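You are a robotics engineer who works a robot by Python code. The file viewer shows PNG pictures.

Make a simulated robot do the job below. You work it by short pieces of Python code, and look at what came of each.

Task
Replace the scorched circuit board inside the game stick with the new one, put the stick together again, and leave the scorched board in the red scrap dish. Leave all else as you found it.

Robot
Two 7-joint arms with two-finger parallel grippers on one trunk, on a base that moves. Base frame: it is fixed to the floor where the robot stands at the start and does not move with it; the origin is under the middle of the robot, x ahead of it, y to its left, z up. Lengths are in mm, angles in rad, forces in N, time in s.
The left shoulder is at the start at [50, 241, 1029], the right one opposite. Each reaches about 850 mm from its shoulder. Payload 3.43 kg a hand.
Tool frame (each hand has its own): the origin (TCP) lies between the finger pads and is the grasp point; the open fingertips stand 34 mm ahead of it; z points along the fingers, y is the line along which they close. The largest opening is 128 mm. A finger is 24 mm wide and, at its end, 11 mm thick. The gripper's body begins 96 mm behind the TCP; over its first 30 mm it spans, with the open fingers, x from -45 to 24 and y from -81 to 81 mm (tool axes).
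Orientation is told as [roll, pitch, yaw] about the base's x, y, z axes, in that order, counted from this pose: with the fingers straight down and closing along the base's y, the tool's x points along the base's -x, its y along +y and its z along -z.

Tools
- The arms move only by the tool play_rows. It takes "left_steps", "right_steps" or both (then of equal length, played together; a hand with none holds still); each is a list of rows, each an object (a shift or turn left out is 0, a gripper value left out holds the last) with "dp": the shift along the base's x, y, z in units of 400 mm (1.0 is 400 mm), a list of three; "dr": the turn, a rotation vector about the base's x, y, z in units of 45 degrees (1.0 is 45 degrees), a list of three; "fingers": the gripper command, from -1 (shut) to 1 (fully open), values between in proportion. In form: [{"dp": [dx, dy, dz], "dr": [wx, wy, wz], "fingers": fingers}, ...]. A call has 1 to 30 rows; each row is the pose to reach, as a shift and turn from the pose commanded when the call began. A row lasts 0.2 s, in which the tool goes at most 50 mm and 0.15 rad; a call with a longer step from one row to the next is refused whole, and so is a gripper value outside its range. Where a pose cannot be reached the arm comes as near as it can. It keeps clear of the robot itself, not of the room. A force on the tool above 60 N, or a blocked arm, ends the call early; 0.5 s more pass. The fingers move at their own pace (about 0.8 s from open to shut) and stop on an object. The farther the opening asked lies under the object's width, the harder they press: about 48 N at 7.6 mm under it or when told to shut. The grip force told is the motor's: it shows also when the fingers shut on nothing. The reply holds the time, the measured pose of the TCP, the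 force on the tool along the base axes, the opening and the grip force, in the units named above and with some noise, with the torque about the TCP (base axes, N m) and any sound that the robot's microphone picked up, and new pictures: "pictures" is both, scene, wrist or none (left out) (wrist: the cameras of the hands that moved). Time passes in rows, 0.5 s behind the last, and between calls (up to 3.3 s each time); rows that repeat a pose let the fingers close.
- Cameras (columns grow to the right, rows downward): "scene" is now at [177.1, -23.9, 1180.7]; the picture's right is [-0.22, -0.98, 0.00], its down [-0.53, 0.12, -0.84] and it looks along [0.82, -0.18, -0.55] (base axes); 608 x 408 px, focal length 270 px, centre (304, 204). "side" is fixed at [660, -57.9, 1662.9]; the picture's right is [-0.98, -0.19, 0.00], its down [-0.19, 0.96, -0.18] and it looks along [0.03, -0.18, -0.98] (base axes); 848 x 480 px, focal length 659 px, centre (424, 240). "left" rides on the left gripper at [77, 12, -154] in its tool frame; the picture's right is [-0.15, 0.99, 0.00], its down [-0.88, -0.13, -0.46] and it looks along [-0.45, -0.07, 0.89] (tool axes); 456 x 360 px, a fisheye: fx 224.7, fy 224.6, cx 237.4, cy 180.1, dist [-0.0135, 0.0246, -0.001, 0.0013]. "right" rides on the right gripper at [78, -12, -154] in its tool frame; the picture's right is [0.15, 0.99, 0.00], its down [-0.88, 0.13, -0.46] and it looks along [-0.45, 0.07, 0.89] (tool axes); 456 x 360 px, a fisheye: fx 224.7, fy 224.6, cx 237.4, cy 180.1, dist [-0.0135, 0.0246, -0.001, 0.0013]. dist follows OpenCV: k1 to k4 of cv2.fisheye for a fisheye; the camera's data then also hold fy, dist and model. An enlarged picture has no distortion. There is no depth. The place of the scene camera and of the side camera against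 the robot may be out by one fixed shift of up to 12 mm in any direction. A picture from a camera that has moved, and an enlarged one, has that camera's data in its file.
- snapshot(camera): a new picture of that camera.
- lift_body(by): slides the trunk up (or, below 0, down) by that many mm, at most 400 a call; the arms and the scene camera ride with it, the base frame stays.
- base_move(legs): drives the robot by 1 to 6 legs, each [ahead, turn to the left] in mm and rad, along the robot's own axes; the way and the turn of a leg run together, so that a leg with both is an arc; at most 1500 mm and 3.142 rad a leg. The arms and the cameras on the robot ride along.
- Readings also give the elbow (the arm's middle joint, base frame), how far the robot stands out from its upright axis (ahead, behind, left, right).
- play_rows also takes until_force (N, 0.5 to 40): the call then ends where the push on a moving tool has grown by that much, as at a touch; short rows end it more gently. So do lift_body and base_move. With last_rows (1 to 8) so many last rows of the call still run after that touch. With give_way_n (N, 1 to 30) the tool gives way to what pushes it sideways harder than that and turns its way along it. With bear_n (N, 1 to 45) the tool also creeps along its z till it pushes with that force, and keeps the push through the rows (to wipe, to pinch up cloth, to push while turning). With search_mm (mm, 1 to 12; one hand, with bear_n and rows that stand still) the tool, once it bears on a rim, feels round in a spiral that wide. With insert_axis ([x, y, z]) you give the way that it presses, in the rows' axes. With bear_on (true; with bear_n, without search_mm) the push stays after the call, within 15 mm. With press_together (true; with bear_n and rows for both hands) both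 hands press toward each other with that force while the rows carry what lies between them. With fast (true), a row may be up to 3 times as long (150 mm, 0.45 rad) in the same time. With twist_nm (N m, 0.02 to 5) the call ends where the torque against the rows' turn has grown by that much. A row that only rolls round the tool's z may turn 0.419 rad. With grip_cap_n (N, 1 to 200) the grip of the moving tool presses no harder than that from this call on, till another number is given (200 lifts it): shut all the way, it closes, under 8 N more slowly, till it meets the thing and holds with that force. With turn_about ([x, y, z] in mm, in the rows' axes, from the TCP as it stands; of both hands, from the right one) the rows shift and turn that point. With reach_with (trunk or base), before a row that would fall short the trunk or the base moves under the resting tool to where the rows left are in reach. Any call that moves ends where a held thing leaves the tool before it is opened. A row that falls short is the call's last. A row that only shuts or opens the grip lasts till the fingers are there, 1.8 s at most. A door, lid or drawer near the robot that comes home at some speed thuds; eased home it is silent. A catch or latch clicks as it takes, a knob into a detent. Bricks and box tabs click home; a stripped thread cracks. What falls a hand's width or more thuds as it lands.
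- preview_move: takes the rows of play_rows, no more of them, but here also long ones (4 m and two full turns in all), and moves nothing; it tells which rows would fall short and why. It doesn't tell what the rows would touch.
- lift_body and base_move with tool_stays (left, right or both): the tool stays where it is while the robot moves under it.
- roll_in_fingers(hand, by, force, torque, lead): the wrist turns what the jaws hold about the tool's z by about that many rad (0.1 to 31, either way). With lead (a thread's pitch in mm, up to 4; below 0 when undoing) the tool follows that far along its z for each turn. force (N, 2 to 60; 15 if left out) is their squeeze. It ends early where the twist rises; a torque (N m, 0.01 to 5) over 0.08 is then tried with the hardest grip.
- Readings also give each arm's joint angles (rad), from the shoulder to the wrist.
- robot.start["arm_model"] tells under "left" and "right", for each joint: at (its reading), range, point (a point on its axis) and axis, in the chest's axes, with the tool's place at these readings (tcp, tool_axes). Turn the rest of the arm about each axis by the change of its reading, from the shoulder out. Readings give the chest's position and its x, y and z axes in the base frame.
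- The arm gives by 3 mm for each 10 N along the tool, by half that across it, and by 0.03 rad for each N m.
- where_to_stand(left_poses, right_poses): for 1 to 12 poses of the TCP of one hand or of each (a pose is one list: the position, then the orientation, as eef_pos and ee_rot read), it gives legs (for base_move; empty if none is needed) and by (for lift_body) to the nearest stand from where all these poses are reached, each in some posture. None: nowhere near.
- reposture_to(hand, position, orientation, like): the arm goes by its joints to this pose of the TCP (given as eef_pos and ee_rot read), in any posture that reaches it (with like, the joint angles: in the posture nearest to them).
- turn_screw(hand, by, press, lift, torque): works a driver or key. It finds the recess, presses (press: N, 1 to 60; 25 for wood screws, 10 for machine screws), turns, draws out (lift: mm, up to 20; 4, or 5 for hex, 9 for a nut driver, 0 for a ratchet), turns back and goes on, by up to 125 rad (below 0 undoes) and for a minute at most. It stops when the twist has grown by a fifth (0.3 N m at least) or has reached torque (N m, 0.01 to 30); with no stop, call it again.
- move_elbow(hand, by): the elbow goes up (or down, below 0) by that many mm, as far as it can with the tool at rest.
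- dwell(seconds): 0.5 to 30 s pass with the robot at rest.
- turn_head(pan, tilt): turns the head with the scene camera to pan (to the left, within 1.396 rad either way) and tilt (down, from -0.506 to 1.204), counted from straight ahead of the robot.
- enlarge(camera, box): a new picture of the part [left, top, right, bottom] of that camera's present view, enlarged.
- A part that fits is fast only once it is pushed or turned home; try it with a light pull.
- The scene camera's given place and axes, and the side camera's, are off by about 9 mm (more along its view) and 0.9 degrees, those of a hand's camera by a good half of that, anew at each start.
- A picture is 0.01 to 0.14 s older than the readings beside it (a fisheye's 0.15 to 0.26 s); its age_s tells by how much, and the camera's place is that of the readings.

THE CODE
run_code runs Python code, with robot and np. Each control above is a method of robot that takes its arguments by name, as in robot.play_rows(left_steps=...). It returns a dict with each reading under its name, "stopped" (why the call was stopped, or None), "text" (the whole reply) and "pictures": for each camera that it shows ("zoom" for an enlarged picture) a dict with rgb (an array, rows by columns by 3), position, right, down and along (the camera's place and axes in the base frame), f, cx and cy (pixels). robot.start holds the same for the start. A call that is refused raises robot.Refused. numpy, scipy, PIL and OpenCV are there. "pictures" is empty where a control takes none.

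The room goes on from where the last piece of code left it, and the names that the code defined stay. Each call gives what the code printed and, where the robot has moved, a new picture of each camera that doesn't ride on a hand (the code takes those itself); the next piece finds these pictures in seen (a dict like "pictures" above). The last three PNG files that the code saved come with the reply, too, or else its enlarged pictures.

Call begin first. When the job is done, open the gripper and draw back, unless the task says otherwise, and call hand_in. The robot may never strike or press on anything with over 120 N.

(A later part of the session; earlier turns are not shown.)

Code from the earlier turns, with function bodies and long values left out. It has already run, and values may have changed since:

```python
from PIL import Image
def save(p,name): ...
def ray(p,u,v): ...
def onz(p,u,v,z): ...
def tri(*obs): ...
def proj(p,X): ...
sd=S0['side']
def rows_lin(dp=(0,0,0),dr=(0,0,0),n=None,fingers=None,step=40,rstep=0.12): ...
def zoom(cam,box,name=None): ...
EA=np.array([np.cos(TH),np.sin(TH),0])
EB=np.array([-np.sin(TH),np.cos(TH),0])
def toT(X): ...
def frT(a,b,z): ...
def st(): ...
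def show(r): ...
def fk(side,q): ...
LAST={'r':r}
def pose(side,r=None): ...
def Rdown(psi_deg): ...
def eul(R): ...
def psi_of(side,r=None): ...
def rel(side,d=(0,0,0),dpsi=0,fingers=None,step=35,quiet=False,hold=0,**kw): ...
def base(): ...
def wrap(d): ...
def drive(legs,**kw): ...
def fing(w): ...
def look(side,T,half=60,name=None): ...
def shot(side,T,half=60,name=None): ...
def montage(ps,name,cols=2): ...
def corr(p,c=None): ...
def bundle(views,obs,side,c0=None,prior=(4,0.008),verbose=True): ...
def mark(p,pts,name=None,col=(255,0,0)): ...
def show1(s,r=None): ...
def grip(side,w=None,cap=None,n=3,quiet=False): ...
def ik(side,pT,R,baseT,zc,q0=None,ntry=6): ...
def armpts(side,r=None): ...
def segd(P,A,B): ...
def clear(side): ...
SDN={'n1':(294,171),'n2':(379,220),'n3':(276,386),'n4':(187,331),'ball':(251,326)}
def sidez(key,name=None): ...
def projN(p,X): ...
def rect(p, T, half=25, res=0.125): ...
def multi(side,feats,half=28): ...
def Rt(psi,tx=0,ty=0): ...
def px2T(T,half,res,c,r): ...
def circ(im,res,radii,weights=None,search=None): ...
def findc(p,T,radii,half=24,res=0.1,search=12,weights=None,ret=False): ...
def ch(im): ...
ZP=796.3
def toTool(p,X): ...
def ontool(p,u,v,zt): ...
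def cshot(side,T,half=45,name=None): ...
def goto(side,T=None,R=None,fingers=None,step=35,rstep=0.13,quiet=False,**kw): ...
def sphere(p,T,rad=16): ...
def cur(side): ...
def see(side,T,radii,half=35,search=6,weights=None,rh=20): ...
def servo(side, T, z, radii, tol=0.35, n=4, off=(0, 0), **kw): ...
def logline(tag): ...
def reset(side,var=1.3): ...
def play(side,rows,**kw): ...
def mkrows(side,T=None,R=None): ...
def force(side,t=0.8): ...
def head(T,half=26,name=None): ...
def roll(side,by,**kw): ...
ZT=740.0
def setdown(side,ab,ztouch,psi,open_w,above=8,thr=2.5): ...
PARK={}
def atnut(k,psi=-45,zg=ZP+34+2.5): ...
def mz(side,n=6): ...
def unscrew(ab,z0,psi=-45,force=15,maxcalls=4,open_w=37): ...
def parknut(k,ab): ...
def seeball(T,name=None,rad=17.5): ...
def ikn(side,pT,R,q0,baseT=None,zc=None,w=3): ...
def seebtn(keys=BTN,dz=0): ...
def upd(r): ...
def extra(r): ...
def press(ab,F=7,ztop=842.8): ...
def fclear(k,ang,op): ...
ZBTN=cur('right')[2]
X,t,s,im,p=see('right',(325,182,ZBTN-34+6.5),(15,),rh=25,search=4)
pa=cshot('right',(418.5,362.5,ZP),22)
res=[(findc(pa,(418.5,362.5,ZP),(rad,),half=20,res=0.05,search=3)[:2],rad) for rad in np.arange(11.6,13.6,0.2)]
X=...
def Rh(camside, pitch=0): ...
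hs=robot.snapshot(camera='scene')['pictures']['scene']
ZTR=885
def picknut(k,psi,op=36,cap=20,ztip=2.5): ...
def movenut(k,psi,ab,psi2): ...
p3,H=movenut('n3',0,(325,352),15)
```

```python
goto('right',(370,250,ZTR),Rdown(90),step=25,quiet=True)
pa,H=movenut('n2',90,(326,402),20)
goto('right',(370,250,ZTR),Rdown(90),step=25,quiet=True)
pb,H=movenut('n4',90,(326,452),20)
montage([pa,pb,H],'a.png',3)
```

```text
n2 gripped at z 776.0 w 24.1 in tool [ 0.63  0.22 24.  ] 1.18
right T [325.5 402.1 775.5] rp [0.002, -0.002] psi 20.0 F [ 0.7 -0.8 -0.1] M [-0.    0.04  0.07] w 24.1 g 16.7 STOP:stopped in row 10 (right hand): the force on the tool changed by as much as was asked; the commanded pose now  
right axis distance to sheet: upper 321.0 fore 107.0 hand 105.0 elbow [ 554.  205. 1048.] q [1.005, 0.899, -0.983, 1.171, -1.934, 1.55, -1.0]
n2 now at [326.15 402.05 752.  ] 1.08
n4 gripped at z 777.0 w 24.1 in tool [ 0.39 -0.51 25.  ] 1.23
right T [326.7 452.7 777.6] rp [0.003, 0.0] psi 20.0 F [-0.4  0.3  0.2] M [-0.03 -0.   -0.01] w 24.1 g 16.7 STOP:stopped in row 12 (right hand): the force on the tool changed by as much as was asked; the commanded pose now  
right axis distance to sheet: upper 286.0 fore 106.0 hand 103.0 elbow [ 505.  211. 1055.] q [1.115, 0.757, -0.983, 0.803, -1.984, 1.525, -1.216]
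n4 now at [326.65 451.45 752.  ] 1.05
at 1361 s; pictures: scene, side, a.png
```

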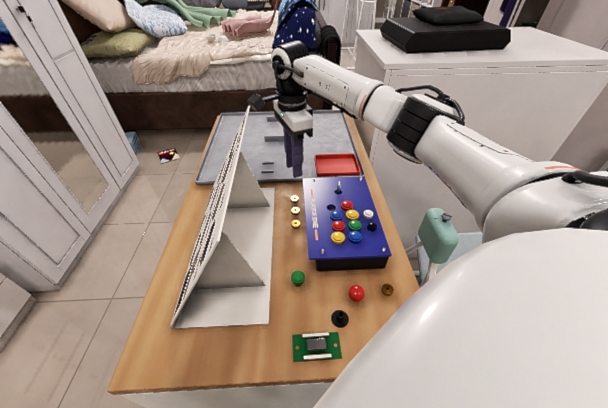

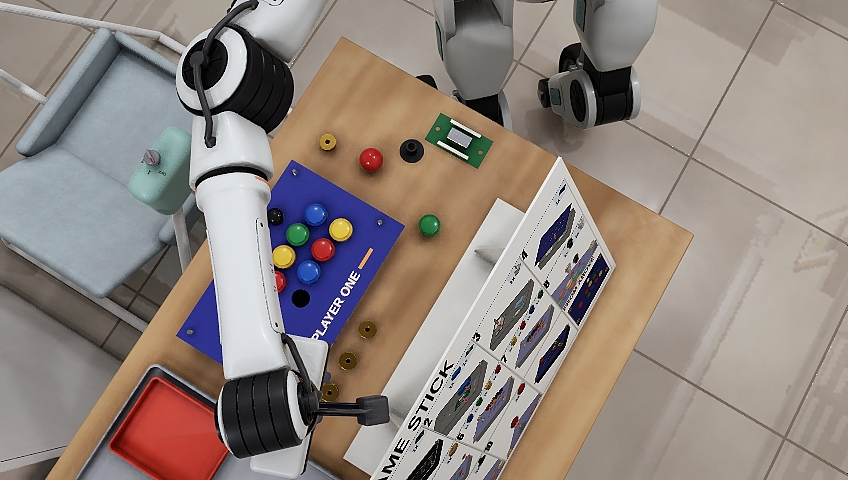

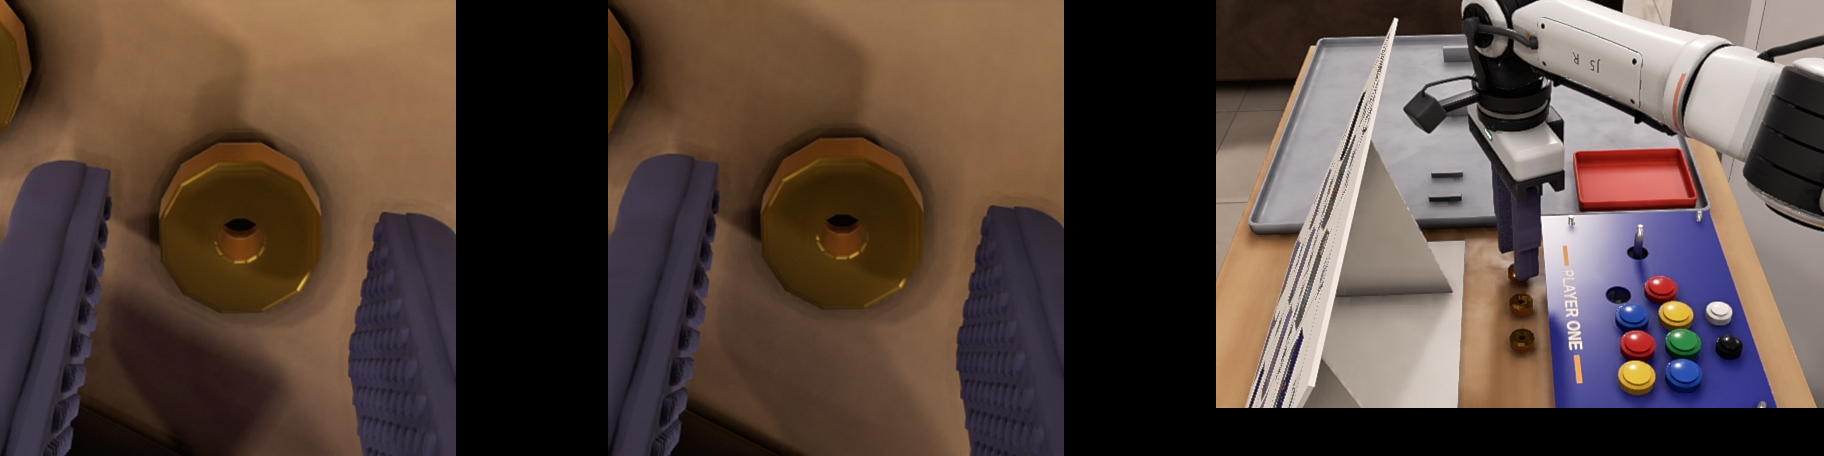

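```python
def pickcover(psi):
    T=PARK['cover']
    goto('right',(*T[:2],ZT+22+34+10),Rdown(psi),fingers=fing(30),step=15,quiet=True)
    X,t,s,im,p=see('right',T,(17.8,),rh=25,search=5); T=0.5*(T+X)
    goto('right',(*T[:2],ZT+39.5),Rdown(psi),step=3,quiet=True)
    grip('right',None,15,quiet=True); z=cur('right')[2]
    p=cshot('right',(*T[:2],755),35); print('cover gripped z',z,'w',LAST['r']['right_gripper_width'])
    rel('right',(0,0,12),step=3,quiet=True); return z,p
def pickball(psi,op=44):
    T=PARK['ball']
    goto('right',(*T[:2],ZT+34+34+10),Rdown(psi),fingers=fing(op),step=15,quiet=True)
    p,(o,d,s)=seeball(T); X=toT(o+d*(T[2]-o[2])/d[2]); T=0.5*(T+X)
    goto('right',(*T[:2],ZT+16+24),Rdown(psi),step=3,quiet=True)
    p,_=seeball(T)
    grip('right',None,7,quiet=True); grip('right',None,25,quiet=True); z=cur('right')[2]
    p,_=seeball(T); print('ball gripped z',z,'w',LAST['r']['right_gripper_width'])
    rel('right',(0,0,12),step=3,quiet=True); return z,p
goto('right',(380,300,ZTR),Rdown(30),step=25,quiet=True)
goto('right',(400,125,870),Rdown(90),step=25,quiet=True)
z,pa=pickcover(90)
goto('right',(400,125,870),Rdown(90),step=15,quiet=True)
goto('right',(370,297,ZTR),Rdown(15),step=25,quiet=True)
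goto('right',(324,297,ZTR),Rdown(15),step=15,quiet=True)
setdown('right',(324,297),z,15,30,thr=2.0)
X,t,s,im,pb=see('right',(324,297,742),(17.8,),rh=25,search=5); print(X,t); PARK['cover']=X
goto('right',(324,297,ZTR),Rdown(15),step=15,quiet=True)
goto('right',(445,150,880),Rdown(90),step=25,quiet=True)
z,pc=pickball(90)
goto('right',(445,150,880),Rdown(90),step=15,quiet=True)
goto('right',(370,240,ZTR),Rdown(15),step=25,quiet=True)
goto('right',(322,240,ZTR),Rdown(15),step=15,quiet=True)
goto('right',(322,240,z+8),Rdown(15),step=8)
r=rel('right',(0,0,-14),step=1,until_force=2.0)
H=head((322,240,800),60)
montage([pa,pb,pc,H],'a.png',2)
```

```text
cover gripped z 779.2 w 15.4
right T [324.6 297.1 780. ] rp [-0.006, -0.004] psi 15.2 F [-0.6 -1.   0.7] M [-0.03  0.02  0.  ] w 15.4 g 12.3 STOP:stopped in row 9 (right hand): the force on the tool changed by as much as was asked; the commanded pose now l 
[322.75 296.35 742.  ] [ 2.386  0.416 59.289]
ball by size [446.5 143.  753.6] by height [446.6 142.1 756. ] tool [ 1.2 -1.1 60.6] radius 17.31
ball by size [445.7 142.1 754.9] by height [445.8 141.6 756. ] tool [-0.5 -0.3 24.4] radius 17.39
ball by size [446.8 142.3 754.5] by height [446.9 141.7 756. ] tool [-0.6 -1.5 24.5] radius 17.36
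ball gripped z 780.5 w 33.2
right T [322.2 242.  787.2] rp [0.0, -0.001] psi 15.1 F [0.1 0.3 0.8] M [ 0.   -0.03 -0.02] w 33.2 g 22.6  
right T [322.5 240.3 780.2] rp [0.0, -0.001] psi 15.1 F [-0.3  0.1 -0.8] M [ 0.02 -0.   -0.03] w 33.2 g 22.8 STOP:stopped in row 10 (right hand): the force on the tool changed by as much as was asked; the commanded pose now
at 1413 s; pictures: scene, side, a.png
```

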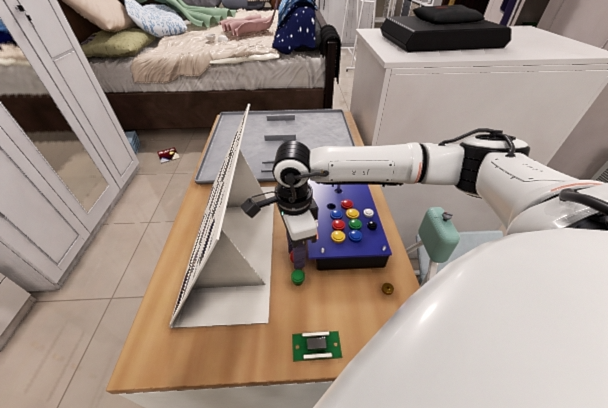

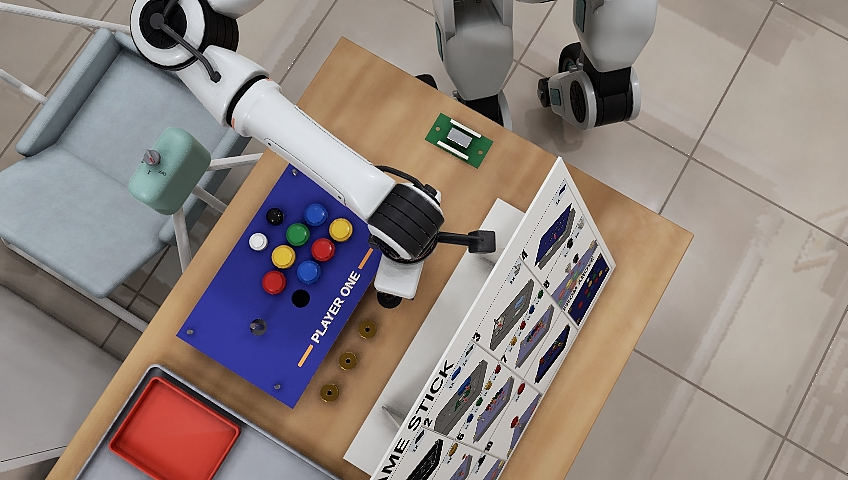

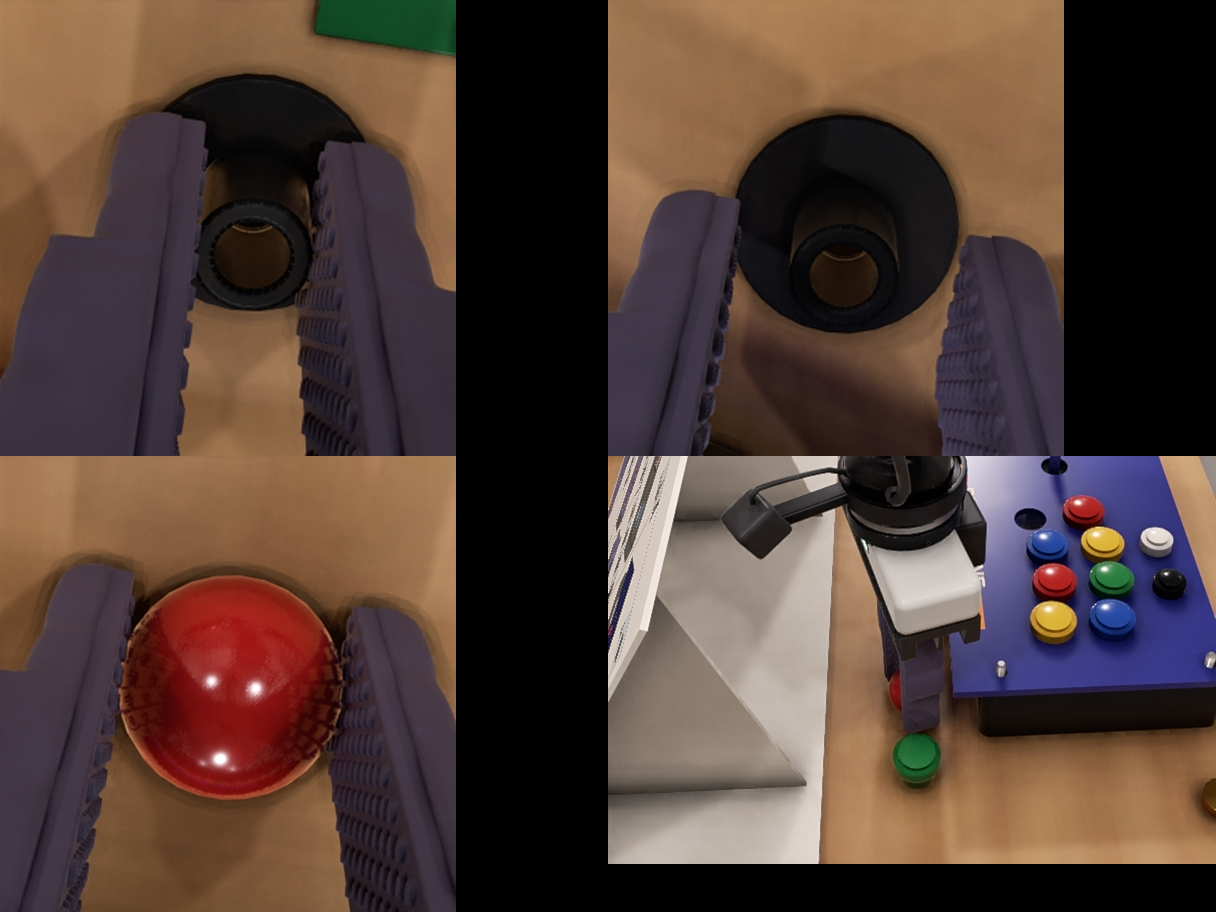

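```python
grip('right',40); grip('right',44,quiet=True)
rel('right',(0,0,35),step=3,quiet=True)
pa,(o,d,s)=seeball((322,240,756)); PARK['ball']=toT(o+d*(756-o[2])/d[2])
goto('right',(322.5,240,ZTR),Rdown(15),step=10,quiet=True)
goto('right',(420,200,ZTR),Rdown(90),step=25,quiet=True)
pb,H=movenut('n1',90,(326,125),90)
montage([pa,pb,H],'a.png',3); print(PARK)
```

```text
right T [322.5 240.4 780.3] rp [0.0, -0.001] psi 15.1 F [ 0.   0.  -0.3] M [0.   0.   0.01] w 42.4 g 0.1  
ball by size [324.3 240.8 751.3] by height [322.7 240.1 756. ] tool [-0.7  0.  60.2] radius 17.12
n1 gripped at z 776.4 w 24.0 in tool [-1.24 -0.65 24.4 ] 1.1
right T [325.4 125.2 776.9] rp [0.002, 0.003] psi 90.0 F [ 0.1 -0.2 -0.5] M [-0.01  0.01 -0.02] w 24.0 g 17.8 STOP:stopped in row 11 (right hand): the force on the tool changed by as much as was asked; the commanded pose now  
right axis distance to sheet: upper 348.0 fore 106.0 hand 103.0 elbow [ 621.  179. 1033.] q [0.735, 1.082, -1.056, 2.258, -2.005, 1.604, -1.319]
n1 now at [326.85 125.35 752.  ] 1.32
{'n2': array([326.15, 402.05, 752.  ]), 'n1': array([326.85, 125.35, 752.  ]), 'ball': array([322.689, 240.119, 756.   ]), 'cover': array([322.75, 296.35, 742.  ]), 'n4': array([326.65, 451.45, 752.  ]), 'n3': array([325.35, 352.65, 752.  ]), 'g1': array([325.05, 184.75, 764.5 ])}
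at 1445 s; pictures: scene, side, a.png
```

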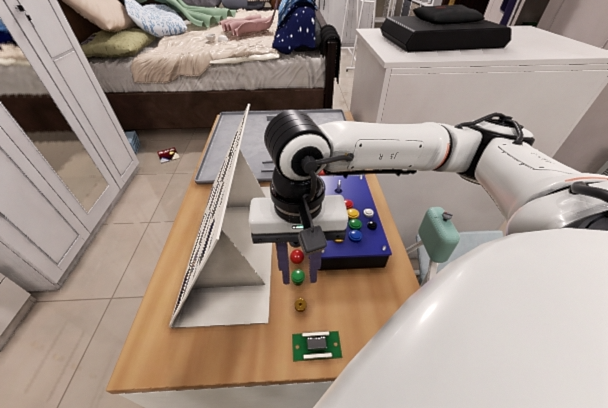

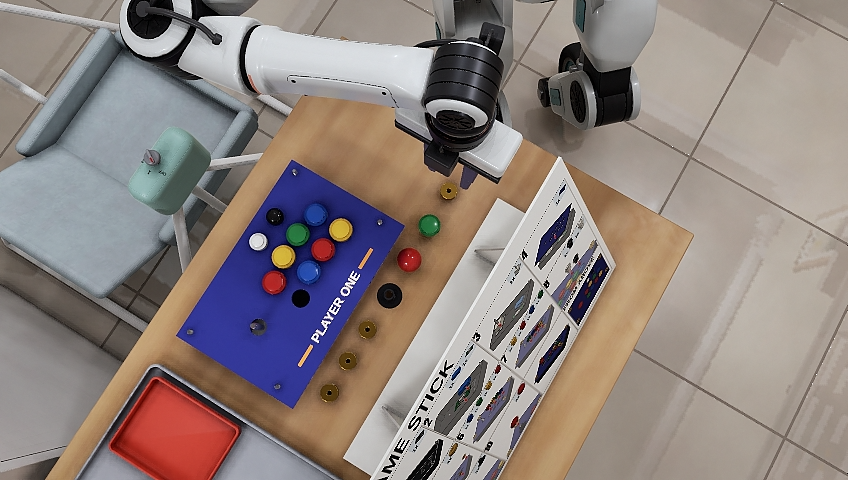

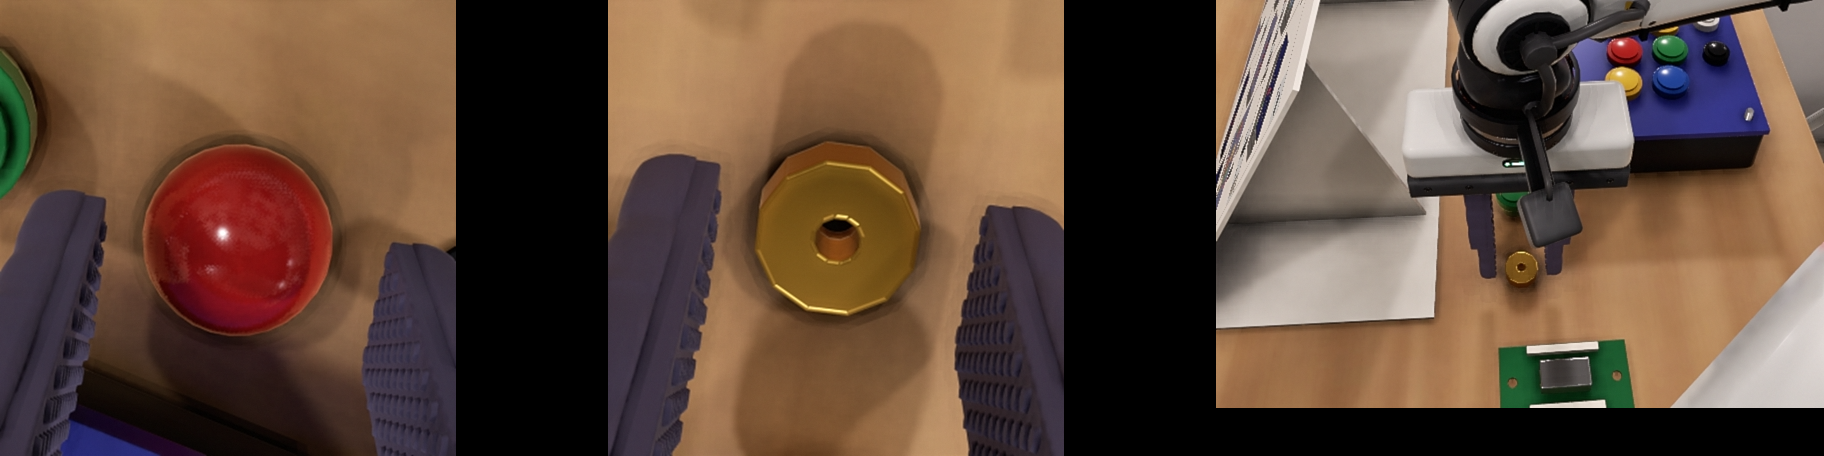

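```python
goto('right',(400,200,900),Rdown(90),fingers=fing(105),step=25,quiet=True)
goto('right',(448,400,900),Rt(89.4,8),step=25,quiet=True)
goto('right',(448,505,890),Rt(89.4,8),step=20); clear('right')
p=cshot('right',(448,480,796),85); tp,R=pose('right'); print('tips',toT(tp+R@[0,0,34]))
print(robot.preview_move(right_steps=rows_lin((0,0,-72)))['text'])
save(rect(p,(448,470,ZP),100,0.3),'a.png')
```

```text
right T [447.2 506.  890.3] rp [0.001, -0.137] psi 89.6 F [-0.6 -0.5 -0.5] M [-0.01  0.01  0.03] w 105.0 g 0.1  
right axis distance to sheet: upper 339.0 fore 251.0 hand 224.0 elbow [ 585.  208. 1087.] q [1.145, 1.035, -0.843, 0.942, -2.026, 1.606, -2.595]
tips [447.489 510.594 856.523]
every row is in reach
Traceback (most recent call last):
  File "code79", line 7, in <module>
    save(rect(p,(448,470,ZP),100,0.3),'a.png')
    ~~~~^^^^^^^^^^^^^^^^^^^^^^^^^^^^^^^^^^^^^^
  File "code1", line 5, in save
    Image.fromarray(np.asarray(p['rgb']).astype(np.uint8)).save(name)
                               ~^^^^^^^
IndexError: only integers, slices (`:`), ellipsis (`...`), numpy.newaxis (`None`) and integer or boolean arrays are valid indices
at 1450 s; pictures: scene, side, 1156_zoom.png
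```

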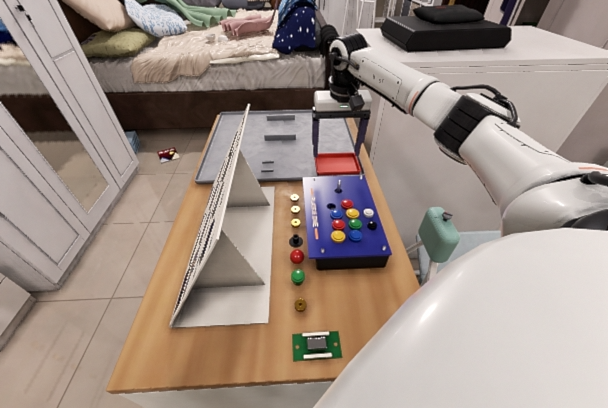

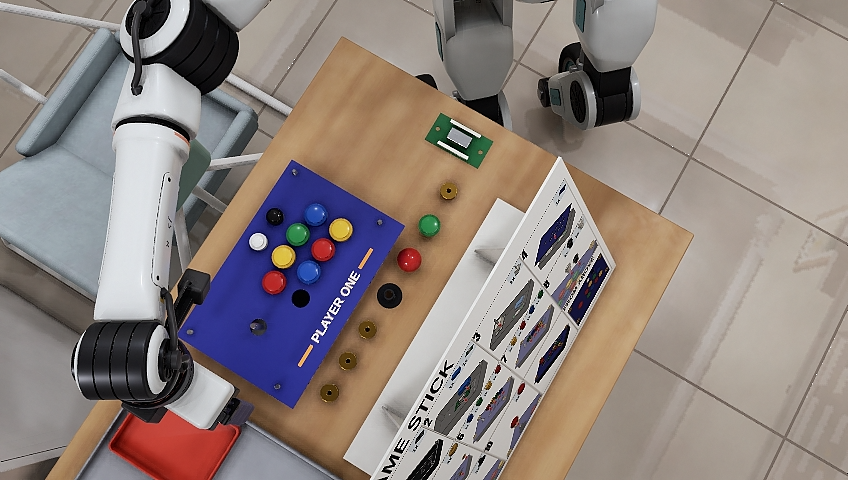

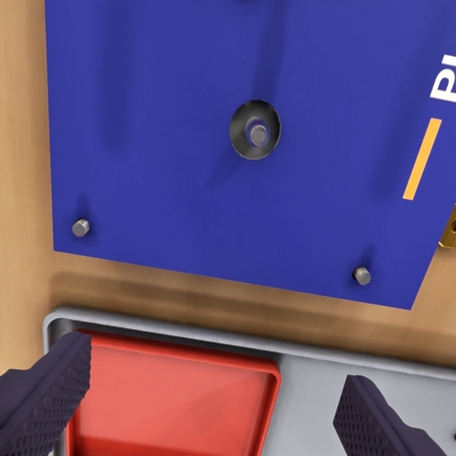

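```python
def save(p,name):
    Image.fromarray(np.asarray(p['rgb'] if isinstance(p,dict) else p).astype(np.uint8)).save(name)
print('far corners',toT(onz(p,53,251,ZP)),toT(onz(p,411,310,ZP)),'tray rim',toT(onz(p,230,328,757)))
goto('right',(448,503,845),Rt(89.4,8),step=10)
r=rel('right',(0,0,-27),step=3,until_force=4)
r=rel('right',(0,-16,0),step=1.5,until_force=3); print(force('right'))
r=rel('right',(0,-30,0),step=2,until_force=22); print(force('right'))
```

```text
far corners [533.654 485.738 796.3  ] [351.929 487.759 796.3  ] tray rim [439.016 529.736 757.   ]
right T [448.  504.7 844.4] rp [-0.003, -0.14] psi 89.7 F [ 0.6 -0.5  0.3] M [-0.02  0.   -0.01] w 105.0 g 0.1  
right T [449.2 504.6 817.1] rp [-0.001, -0.14] psi 89.5 F [-0.4 -0.3  0.8] M [-0.01  0.01  0.01] w 105.0 g 0.0  
right T [449.1 494.8 818.3] rp [0.001, -0.145] psi 89.5 F [-0.5  0.2 -0.1] M [0.02 0.02 0.  ] w 105.0 g 0.0 STOP:stopped in row 8 (right hand): the force on the tool changed by as much as was asked; the commanded pose now l 
(array([-0.8,  0.5,  0.3]), array([-0.019,  0.025,  0.03 ]))
right T [448.  470.6 819.7] rp [0.001, -0.159] psi 89.1 F [ 0.9 12.6  2.3] M [0.3  0.15 0.05] w 105.0 g 0.1  
(array([ 1.4, 12. ,  2.2]), array([ 0.31 ,  0.024, -0.03 ]))
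at 1461 s; pictures: scene, side
```

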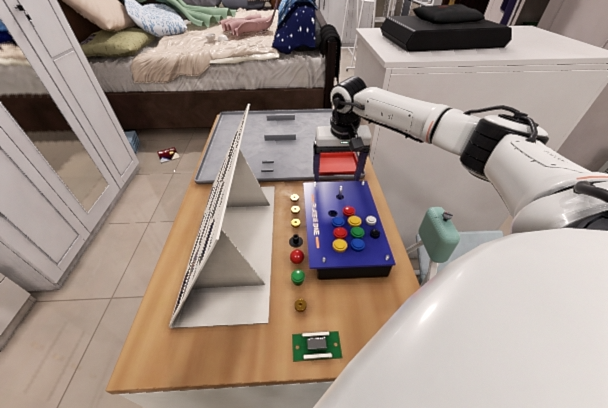

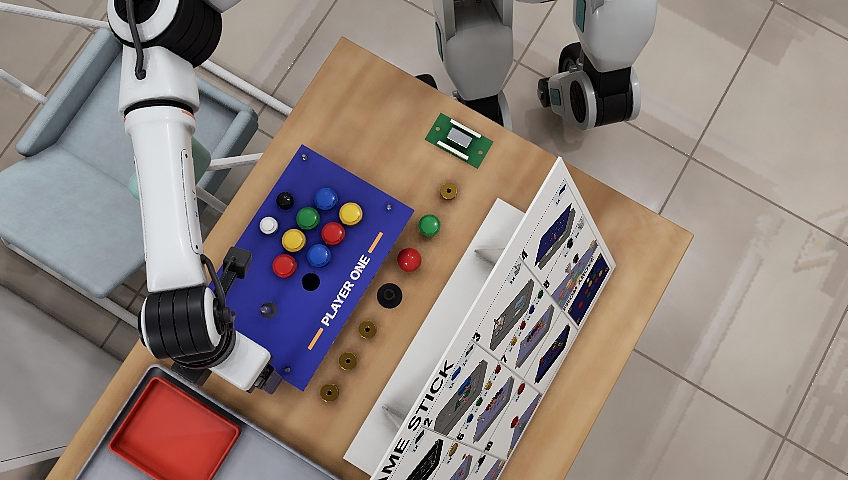

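```python
r=rel('right',(0,-42,0),step=2.5,until_force=14)
r=rel('right',(0,-43,0),step=2.5,until_force=14); print(force('right'))
rel('right',(0,14,0),step=3)
rel('right',(0,0,75),step=15)
```

```text
right T [448.8 429.3 820.4] rp [0.001, -0.16] psi 89.1 F [-0.3 11.4  2.9] M [ 0.24 -0.06  0.01] w 105.0 g 0.0  
right T [449.7 386.5 820.4] rp [0.0, -0.16] psi 89.1 F [-0.4 11.4  4. ] M [ 0.23 -0.16 -0.04] w 105.0 g 0.0  
(array([-0.7, 11.7,  3.2]), array([ 0.248, -0.072,  0.03 ]))
right T [448.1 394.9 817.1] rp [0.001, -0.14] psi 89.3 F [-0.3 -0.5  0.5] M [-0.01  0.03 -0.03] w 105.0 g 0.0  
right T [448.1 393.6 891.6] rp [0.001, -0.14] psi 89.2 F [ 0.5 -0.9  0.5] M [0.04 0.01 0.03] w 105.0 g 0.1
at 1472 s; pictures: scene, side
```

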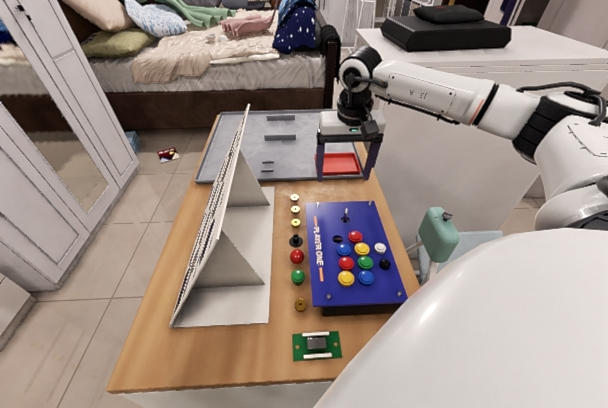

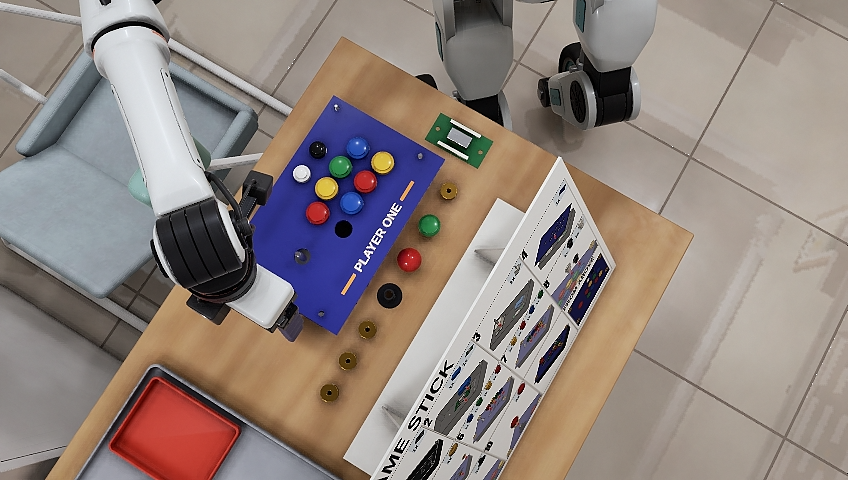

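```python
goto('right',(400,250,900),Rdown(90),fingers=fing(50),step=25,quiet=True)
r=upd(robot.lift_body(by=85)); reset('right'); reset('left'); show(r)
goto('right',(350,120,900),Rdown(90),step=20); clear('right')
goto('right',(351,60,860),Rdown(90),step=12); clear('right')
goto('right',(351,49,812),Rdown(90),step=10); clear('right')
def seeboard(side,T,psi,half=62):
    # T: board middle with the height of its top; psi: tool turn at which the fingers close along the board
    p=cshot(side,T,half); u=np.array([-np.sin(np.radians(psi)),np.cos(np.radians(psi)),0]); hs=[]; ims=[]
    for sg in(1,-1):
        X,s,im=findc(p,np.array(T)+sg*36*u,(3.0,),half=9,res=0.06,search=5); hs.append(X); ims.append(im)
    c_=0.5*(hs[0]+hs[1]); d=hs[0]-hs[1]; ang=np.degrees(np.arctan2(-d[0],d[1]))
    print('board middle',c_.round(1),'psi',round(ang,1),'pitch',round(np.linalg.norm(d),1),'in tool',toTool(p,frT(*c_)).round(1))
    return c_,ang,p,ims
goto('right',(351,62,830),Rdown(90),step=10,quiet=True)
c_,ang,p,ims=seeboard('right',(351,49,741.6),90)
montage([p,*ims],'a.png',3)
```

```text
t 1475.8 stop None | base T [ 358. -282.] head 132.8 chest z 1230.0
  left T [  10.7 -207.8 1185.1] rot [-0.001, 0.002, 1.907] F [0.1, -0.7, 0.2] M [-0.01, -0.01, -0.03] w 50.0 g 0.1
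  right T [400.8 249.6 985.4] rot [-0.006, 0.003, 1.227] F [0.2, 0.0, 0.6] M [0.03, -0.04, -0.02] w 49.7 g 0.0
right T [350.7 120.1 900.9] rp [0.007, -0.002] psi 90.0 F [-0.5 -0.1  0.1] M [ 0.01 -0.02 -0.01] w 49.7 g 0.0  
right axis distance to sheet: upper 391.0 fore 180.0 hand 130.0 elbow [ 648.  171. 1130.] q [0.663, 1.171, -0.956, 2.347, -1.97, 1.611, -1.333]
right T [350.4  59.8 858.5] rp [-0.001, -0.003] psi 90.1 F [ 0.2 -0.6 -0.7] M [0.02 0.01 0.01] w 49.7 g 0.0  
right axis distance to sheet: upper 382.0 fore 158.0 hand 134.0 elbow [ 633.  162. 1093.] q [0.555, 1.061, -1.082, 2.424, -2.192, 1.616, -1.169]
right T [350.2  47.7 811.2] rp [0.001, -0.001] psi 90.1 F [ 0.2 -0.2 -0.2] M [-0.   -0.02  0.01] w 49.7 g 0.1  
right axis distance to sheet: upper 379.0 fore 142.0 hand 138.0 elbow [ 632.  150. 1073.] q [0.469, 1.012, -1.166, 2.342, -2.347, 1.532, -1.169]
board middle [351.5  49.8 741.6] psi 90.0 pitch 71.8 in tool [15.1 -0.2 88.3]
at 1483 s; pictures: scene, side, a.png
```

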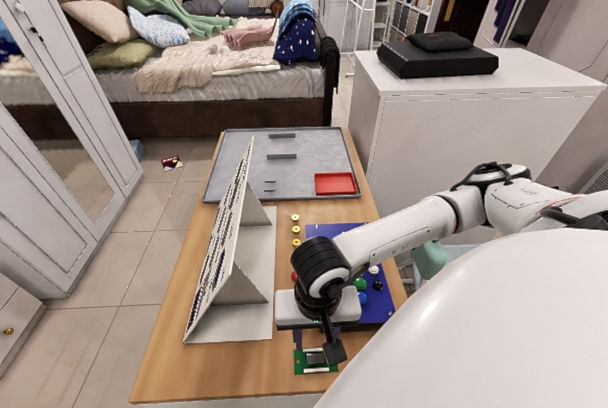

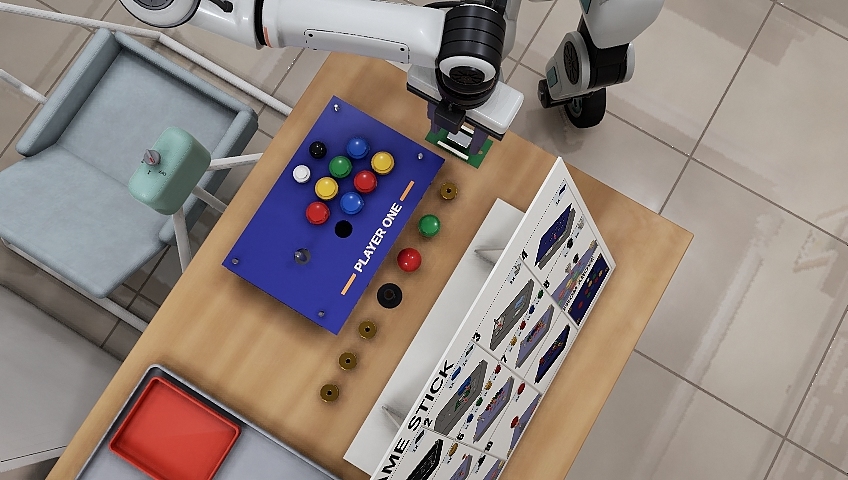

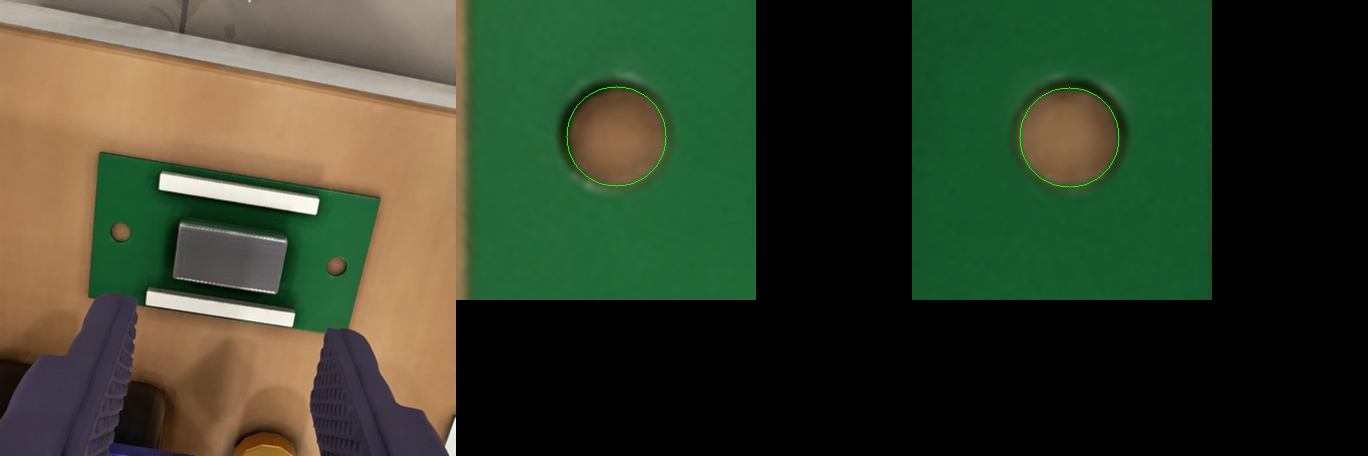

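```python
goto('right',(351.3,49.7,800),Rdown(90),step=8,fingers=fing(46),quiet=True)
goto('right',(351.3,49.7,777.6),Rdown(90),step=3)
grip('right',None,20); zb=cur('right')[2]
rel('right',(0,0,15),step=3,quiet=True)
goto('right',(351.3,52,862),Rdown(90),step=12)
goto('right',(370,130,900),Rdown(90),step=15,quiet=True)
goto('right',(420,300,1000),Rdown(45),step=20)
r=upd(robot.lift_body(by=-105)); reset('right'); reset('left'); show(r)
goto('right',(405,468,880),Rdown(0),step=20); clear('right')
setdown('right',(405,468),zb,0,48); clear('right')
c_,ang,p,ims=seeboard('right',(405,468,741.6),0); PARK['new']=c_
goto('right',(420,440,890),Rdown(0),step=20,quiet=True)
montage([p,*ims],'a.png',3)
```

```text
right T [351.   48.9 778.5] rp [-0.001, -0.001] psi 90.1 F [0.3 1.  0.2] M [0.   0.02 0.01] w 45.3 g 0.0  
right T [351.2  48.7 778.4] rp [-0.001, -0.001] psi 90.1 F [-0.4  0.2  0.1] M [ 0.01 -0.03  0.02] w 33.1 g 16.4  
right T [351.5  51.  862.8] rp [-0.001, -0.001] psi 90.1 F [-0.1 -0.4 -0.7] M [ 0.01 -0.01  0.02] w 33.1 g 15.9  
right T [ 419.9  301.2 1001.2] rp [0.0, 0.006] psi 44.9 F [ 0.9 -1.3 -1.1] M [ 0.04  0.01 -0.04] w 33.1 g 16.8  
t 1496.7 stop None | base T [ 358. -282.] head 132.8 chest z 1124.3
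  left T [  12.5 -207.4 1081. ] rot [-0.001, 0.0, 1.907] F [0.3, 0.1, 0.5] M [0.0, 0.0, 0.03] w 50.0 g 0.1
  right T [420.4 299.9 896.7] rot [0.002, 0.003, 0.448] F [-0.2, -0.3, 0.1] M [0.01, 0.01, -0.01] w 33.1 g 16.5
right T [406.9 470.7 878.8] rp [0.0, -0.002] psi -0.1 F [-0.  -0.2 -0.4] M [ 0.06  0.01 -0.01] w 33.1 g 16.0  
right axis distance to sheet: upper 321.0 fore 211.0 hand 184.0 elbow [ 558.  215. 1064.] q [1.182, 0.944, -0.812, 0.93, -2.021, 1.768, -0.969]
right T [403.3 466.6 777.6] rp [0.002, 0.001] psi -0.1 F [0.1 0.4 1.2] M [ 0.    0.   -0.03] w 33.1 g 16.4 STOP:stopped in row 12 (right hand): the force on the tool changed by as much as was asked; the commanded pose now  
right axis distance to sheet: upper 317.0 fore 182.0 hand 181.0 elbow [ 555.  209. 1035.] q [1.049, 0.911, -0.838, 0.878, -2.004, 1.595, -0.979]
board middle [402.2 466.  741.6] psi 0.1 pitch 68.1 in tool [-0.2 -2.1 57.8]
at 1508 s; pictures: scene, side, a.png
```

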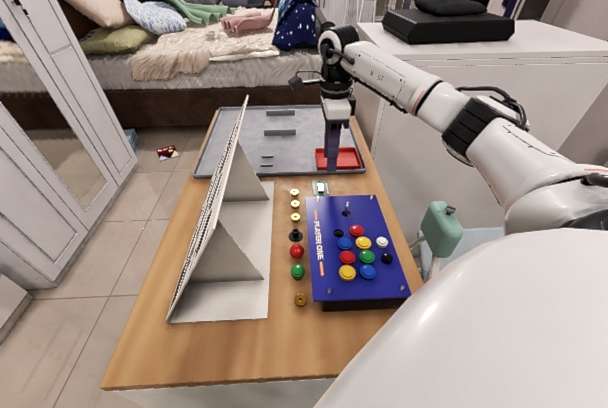

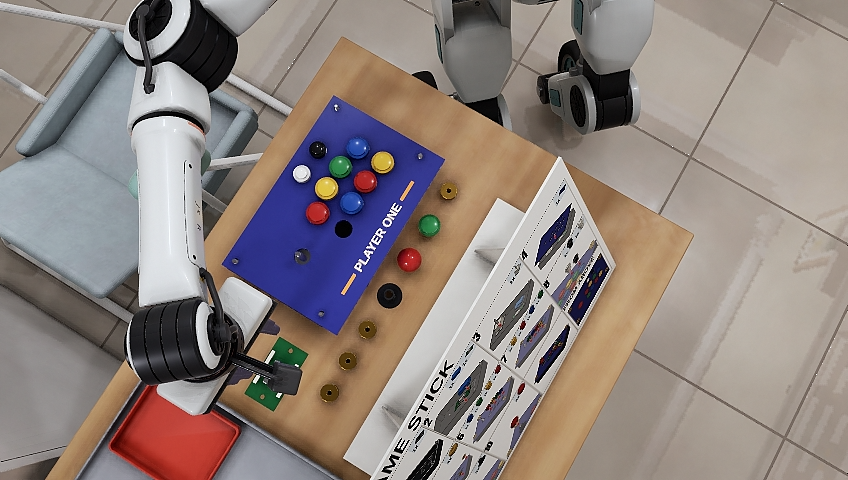

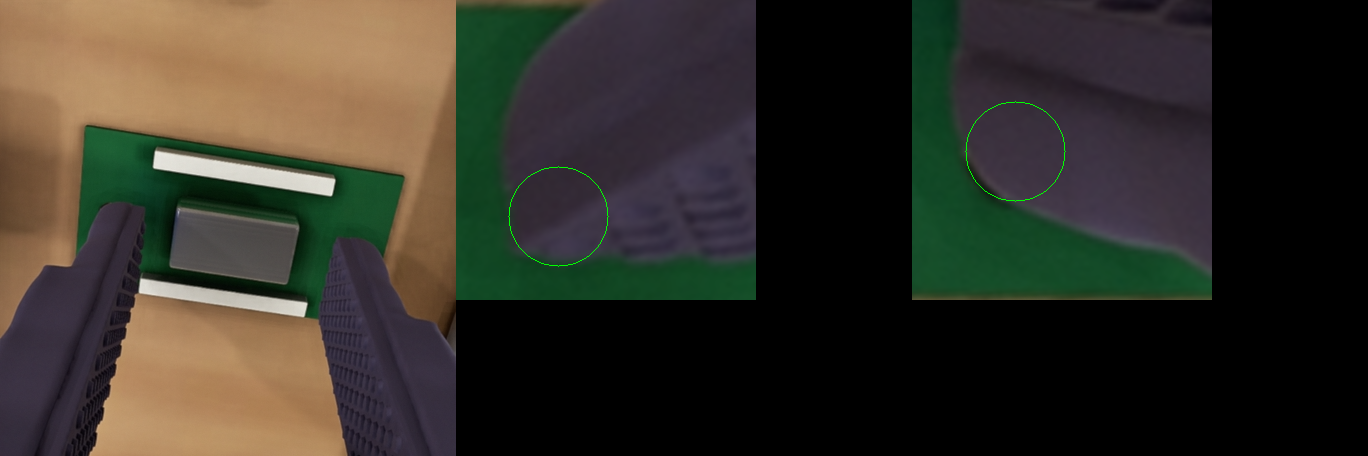

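```python
PARK['new']=np.array([403.5,467,741.6])
goto('right',(448,396,885),Rdown(89.4),fingers=fing(105),step=20,quiet=True)
goto('right',(448,396,850),Rt(89.4,8),step=10)
r=rel('right',(0,0,-32),step=3,until_force=4)
r=rel('right',(0,-16,0),step=1.5,until_force=3)
r=rel('right',(0,-47,0),step=2.5,until_force=22)
rel('right',(0,16,0),step=3)
rel('right',(0,0,75),step=15)
goto('right',(440,230,930),Rdown(90),fingers=1,step=20)
P=cshot('right',(440,150,796),100,'a.png')
save(rect(P,(440,140,ZP),125,0.3),'b.png')
```

```text
right T [448.2 395.6 851.8] rp [-0.005, -0.139] psi 89.5 F [-0.   0.1  0. ] M [-0.01 -0.    0.01] w 105.1 g 0.1  
right T [447.7 398.3 819.9] rp [-0.003, -0.137] psi 89.6 F [ 0.5 -0.5 -0.2] M [-0.02 -0.02  0.  ] w 105.1 g 0.1  
right T [448.  387.8 817.7] rp [-0.004, -0.137] psi 89.6 F [-0.3 -0.3  1. ] M [-0.01 -0.01 -0.03] w 105.1 g 0.0 STOP:stopped in row 9 (right hand): the force on the tool changed by as much as was asked; the commanded pose now l 
right T [447.8 346.6 819.5] rp [0.001, -0.158] psi 89.4 F [-0.7 12.4  1.7] M [ 0.29 -0.37 -0.07] w 105.1 g 0.1  
right T [447.3 356.3 818.5] rp [-0.001, -0.138] psi 89.4 F [ 0.4 -0.1  0. ] M [ 0.04  0.04 -0.01] w 105.1 g 0.0  
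right T [446.6 355.8 897. ] rp [-0.001, -0.138] psi 89.4 F [-0.4  0.2 -0.1] M [ 0.01 -0.04  0.03] w 105.1 g 0.1  
right T [439.4 232.9 928.8] rp [-0.004, -0.002] psi 90.2 F [-0.1  0.2 -1. ] M [0.   0.02 0.  ] w 128.1 g 0.1
at 1527 s; pictures: scene, side, a.png, b.png
```

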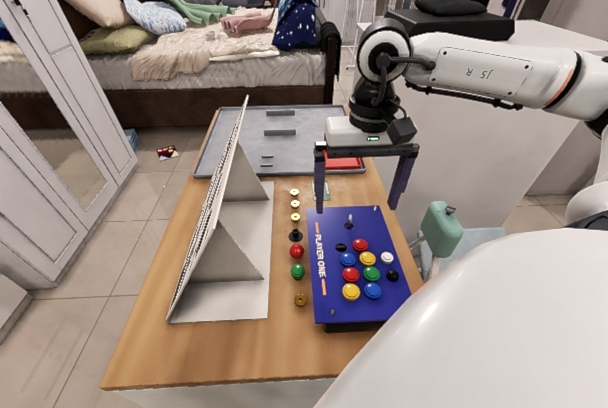

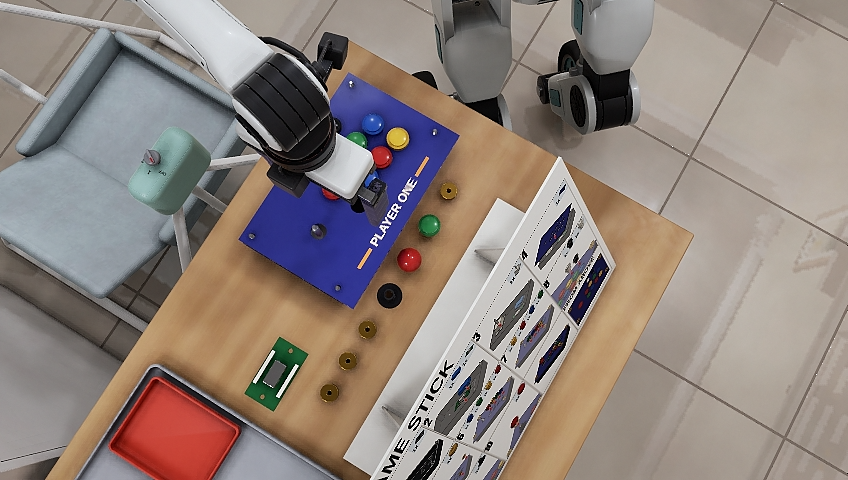

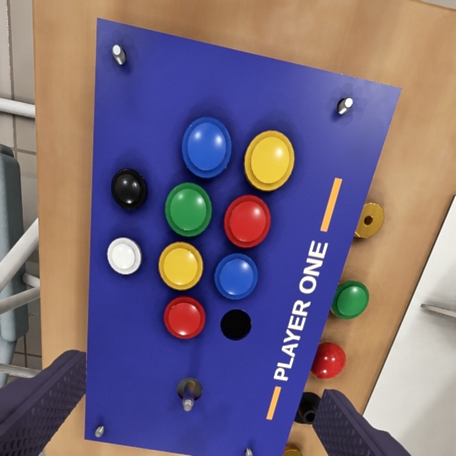

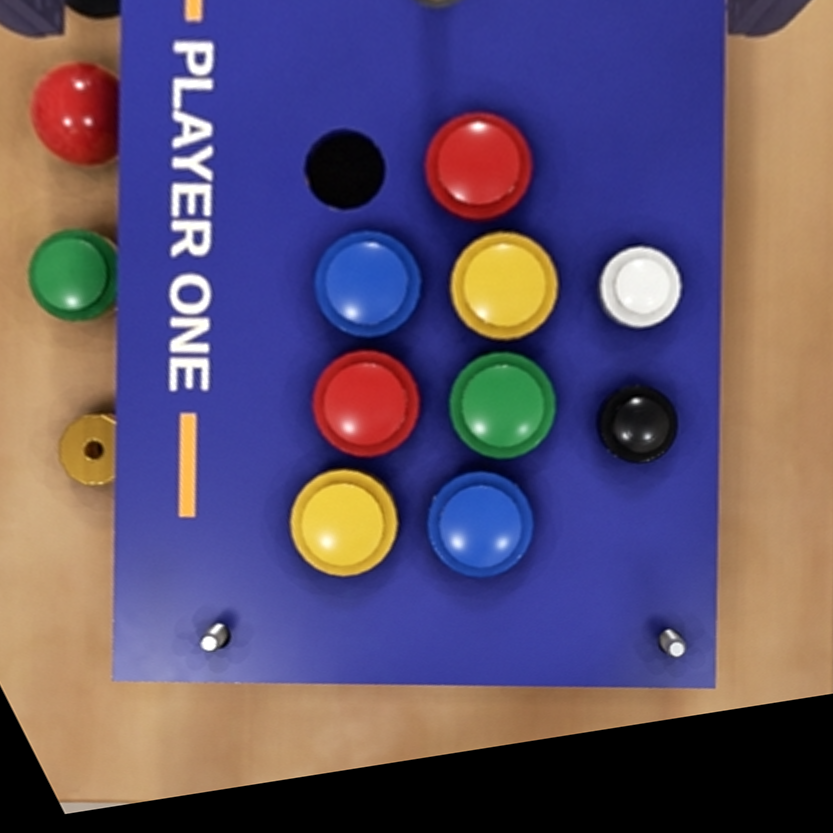

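```python
goto('right',(600,180,1060),Rdown(110),step=25)
SDN.update({'m1':(351,85),'m2':(435,132),'m3':(337,287),'m4':(252,236),'mid':(345,188)})
REF2={k:sidez(k) for k in('m1','m2','m3','m4')}; REF2['all']=zoom('side',[130,60,560,320])
drive([(-100,0),(0,-36),(-126,0),(0,13)]); reset('left');reset('right')
r=upd(robot.turn_head(pan=-0.2,tilt=0.65))
print(LAST['r']['left_joint angles'])
for zc in (1050,1120):
  for cs in (1,-1):
    for T in((355,-10,794),(355,88,794),(355,88,900)):
        print(zc,cs,T,*ikn('left',T,Rh(cs),[0.4,0.1,-0.9,1.4,-1.1,-0.7,(2.6 if cs>0 else -0.3)],zc=zc))
```

```text
right T [ 601.6  179.1 1060. ] rp [-0.001, -0.005] psi 110.2 F [-0.4  0.9  0.5] M [-0.03  0.01  0.02] w 128.1 g 0.0  
t 1533.8 stop None | base T [ 443. -489.] head 108.1 chest z 1125.5
  left T [ 157.9 -270.7 1078.5] rot [-0.004, 0.002, 1.477] F [-0.2, 0.2, -0.6] M [0.01, -0.01, 0.0] w 50.0 g 0.1
  right T [ 853.5 -167.  1059.3] rot [0.002, 0.0, 1.155] F [-0.8, 0.0, 0.1] M [0.01, -0.03, -0.01] w 128.1 g 0.1

[2.307, 0.951, -1.656, 2.201, -0.916, 1.728, -1.927]
1050 1 (355, -10, 794) 0.0 [ 0.21   0.161 -1.073  1.829 -1.104 -0.823  2.852] [ 145. -456.  750.]
1050 1 (355, 88, 794) 0.0 [ 0.366 -0.026 -0.929  1.491 -1.076 -0.646  2.875] [ 183. -393.  765.]
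1050 1 (355, 88, 900) 0.0 [ 0.443 -0.076 -0.861  1.724 -0.713 -0.8    2.437] [ 190. -368.  777.]
1050 -1 (355, -10, 794) 0.0 [ 0.21   0.161 -1.073  1.829 -1.103 -0.824 -0.29 ] [ 145. -456.  750.]
1050 -1 (355, 88, 794) 0.0 [ 0.366 -0.026 -0.929  1.492 -1.076 -0.647 -0.268] [ 183. -393.  765.]
1050 -1 (355, 88, 900) 0.0 [ 0.443 -0.076 -0.861  1.724 -0.713 -0.8   -0.705] [ 191. -368.  777.]
1120 1 (355, -10, 794) 5.0 [-0.108 -0.071 -0.715  1.636 -1.562 -0.39   3.002] [ 238. -523.  812.]
1120 1 (355, 88, 794) 9.1 [ 0.136 -0.251 -0.572  1.316 -1.565 -0.286  3.002] [ 264. -435.  827.]
1120 1 (355, 88, 900) 0.0 [ 0.388 -0.031 -0.912  1.585 -0.933 -0.691  2.709] [ 183. -387.  838.]
1120 -1 (355, -10, 794) 0.0 [ 0.172  0.15  -1.085  1.61  -1.361 -0.759  0.016] [ 152. -466.  817.]
1120 -1 (355, 88, 794) 0.0 [ 0.344 -0.047 -0.95   1.261 -1.416 -0.598  0.116] [ 192. -398.  833.]
1120 -1 (355, 88, 900) 0.0 [ 0.388 -0.032 -0.912  1.585 -0.932 -0.692 -0.433] [ 183. -387.  838.]
at 1535 s; pictures: scene, side, 1216_zoom.png, 1217_zoom.png, 1218_zoom.png
```

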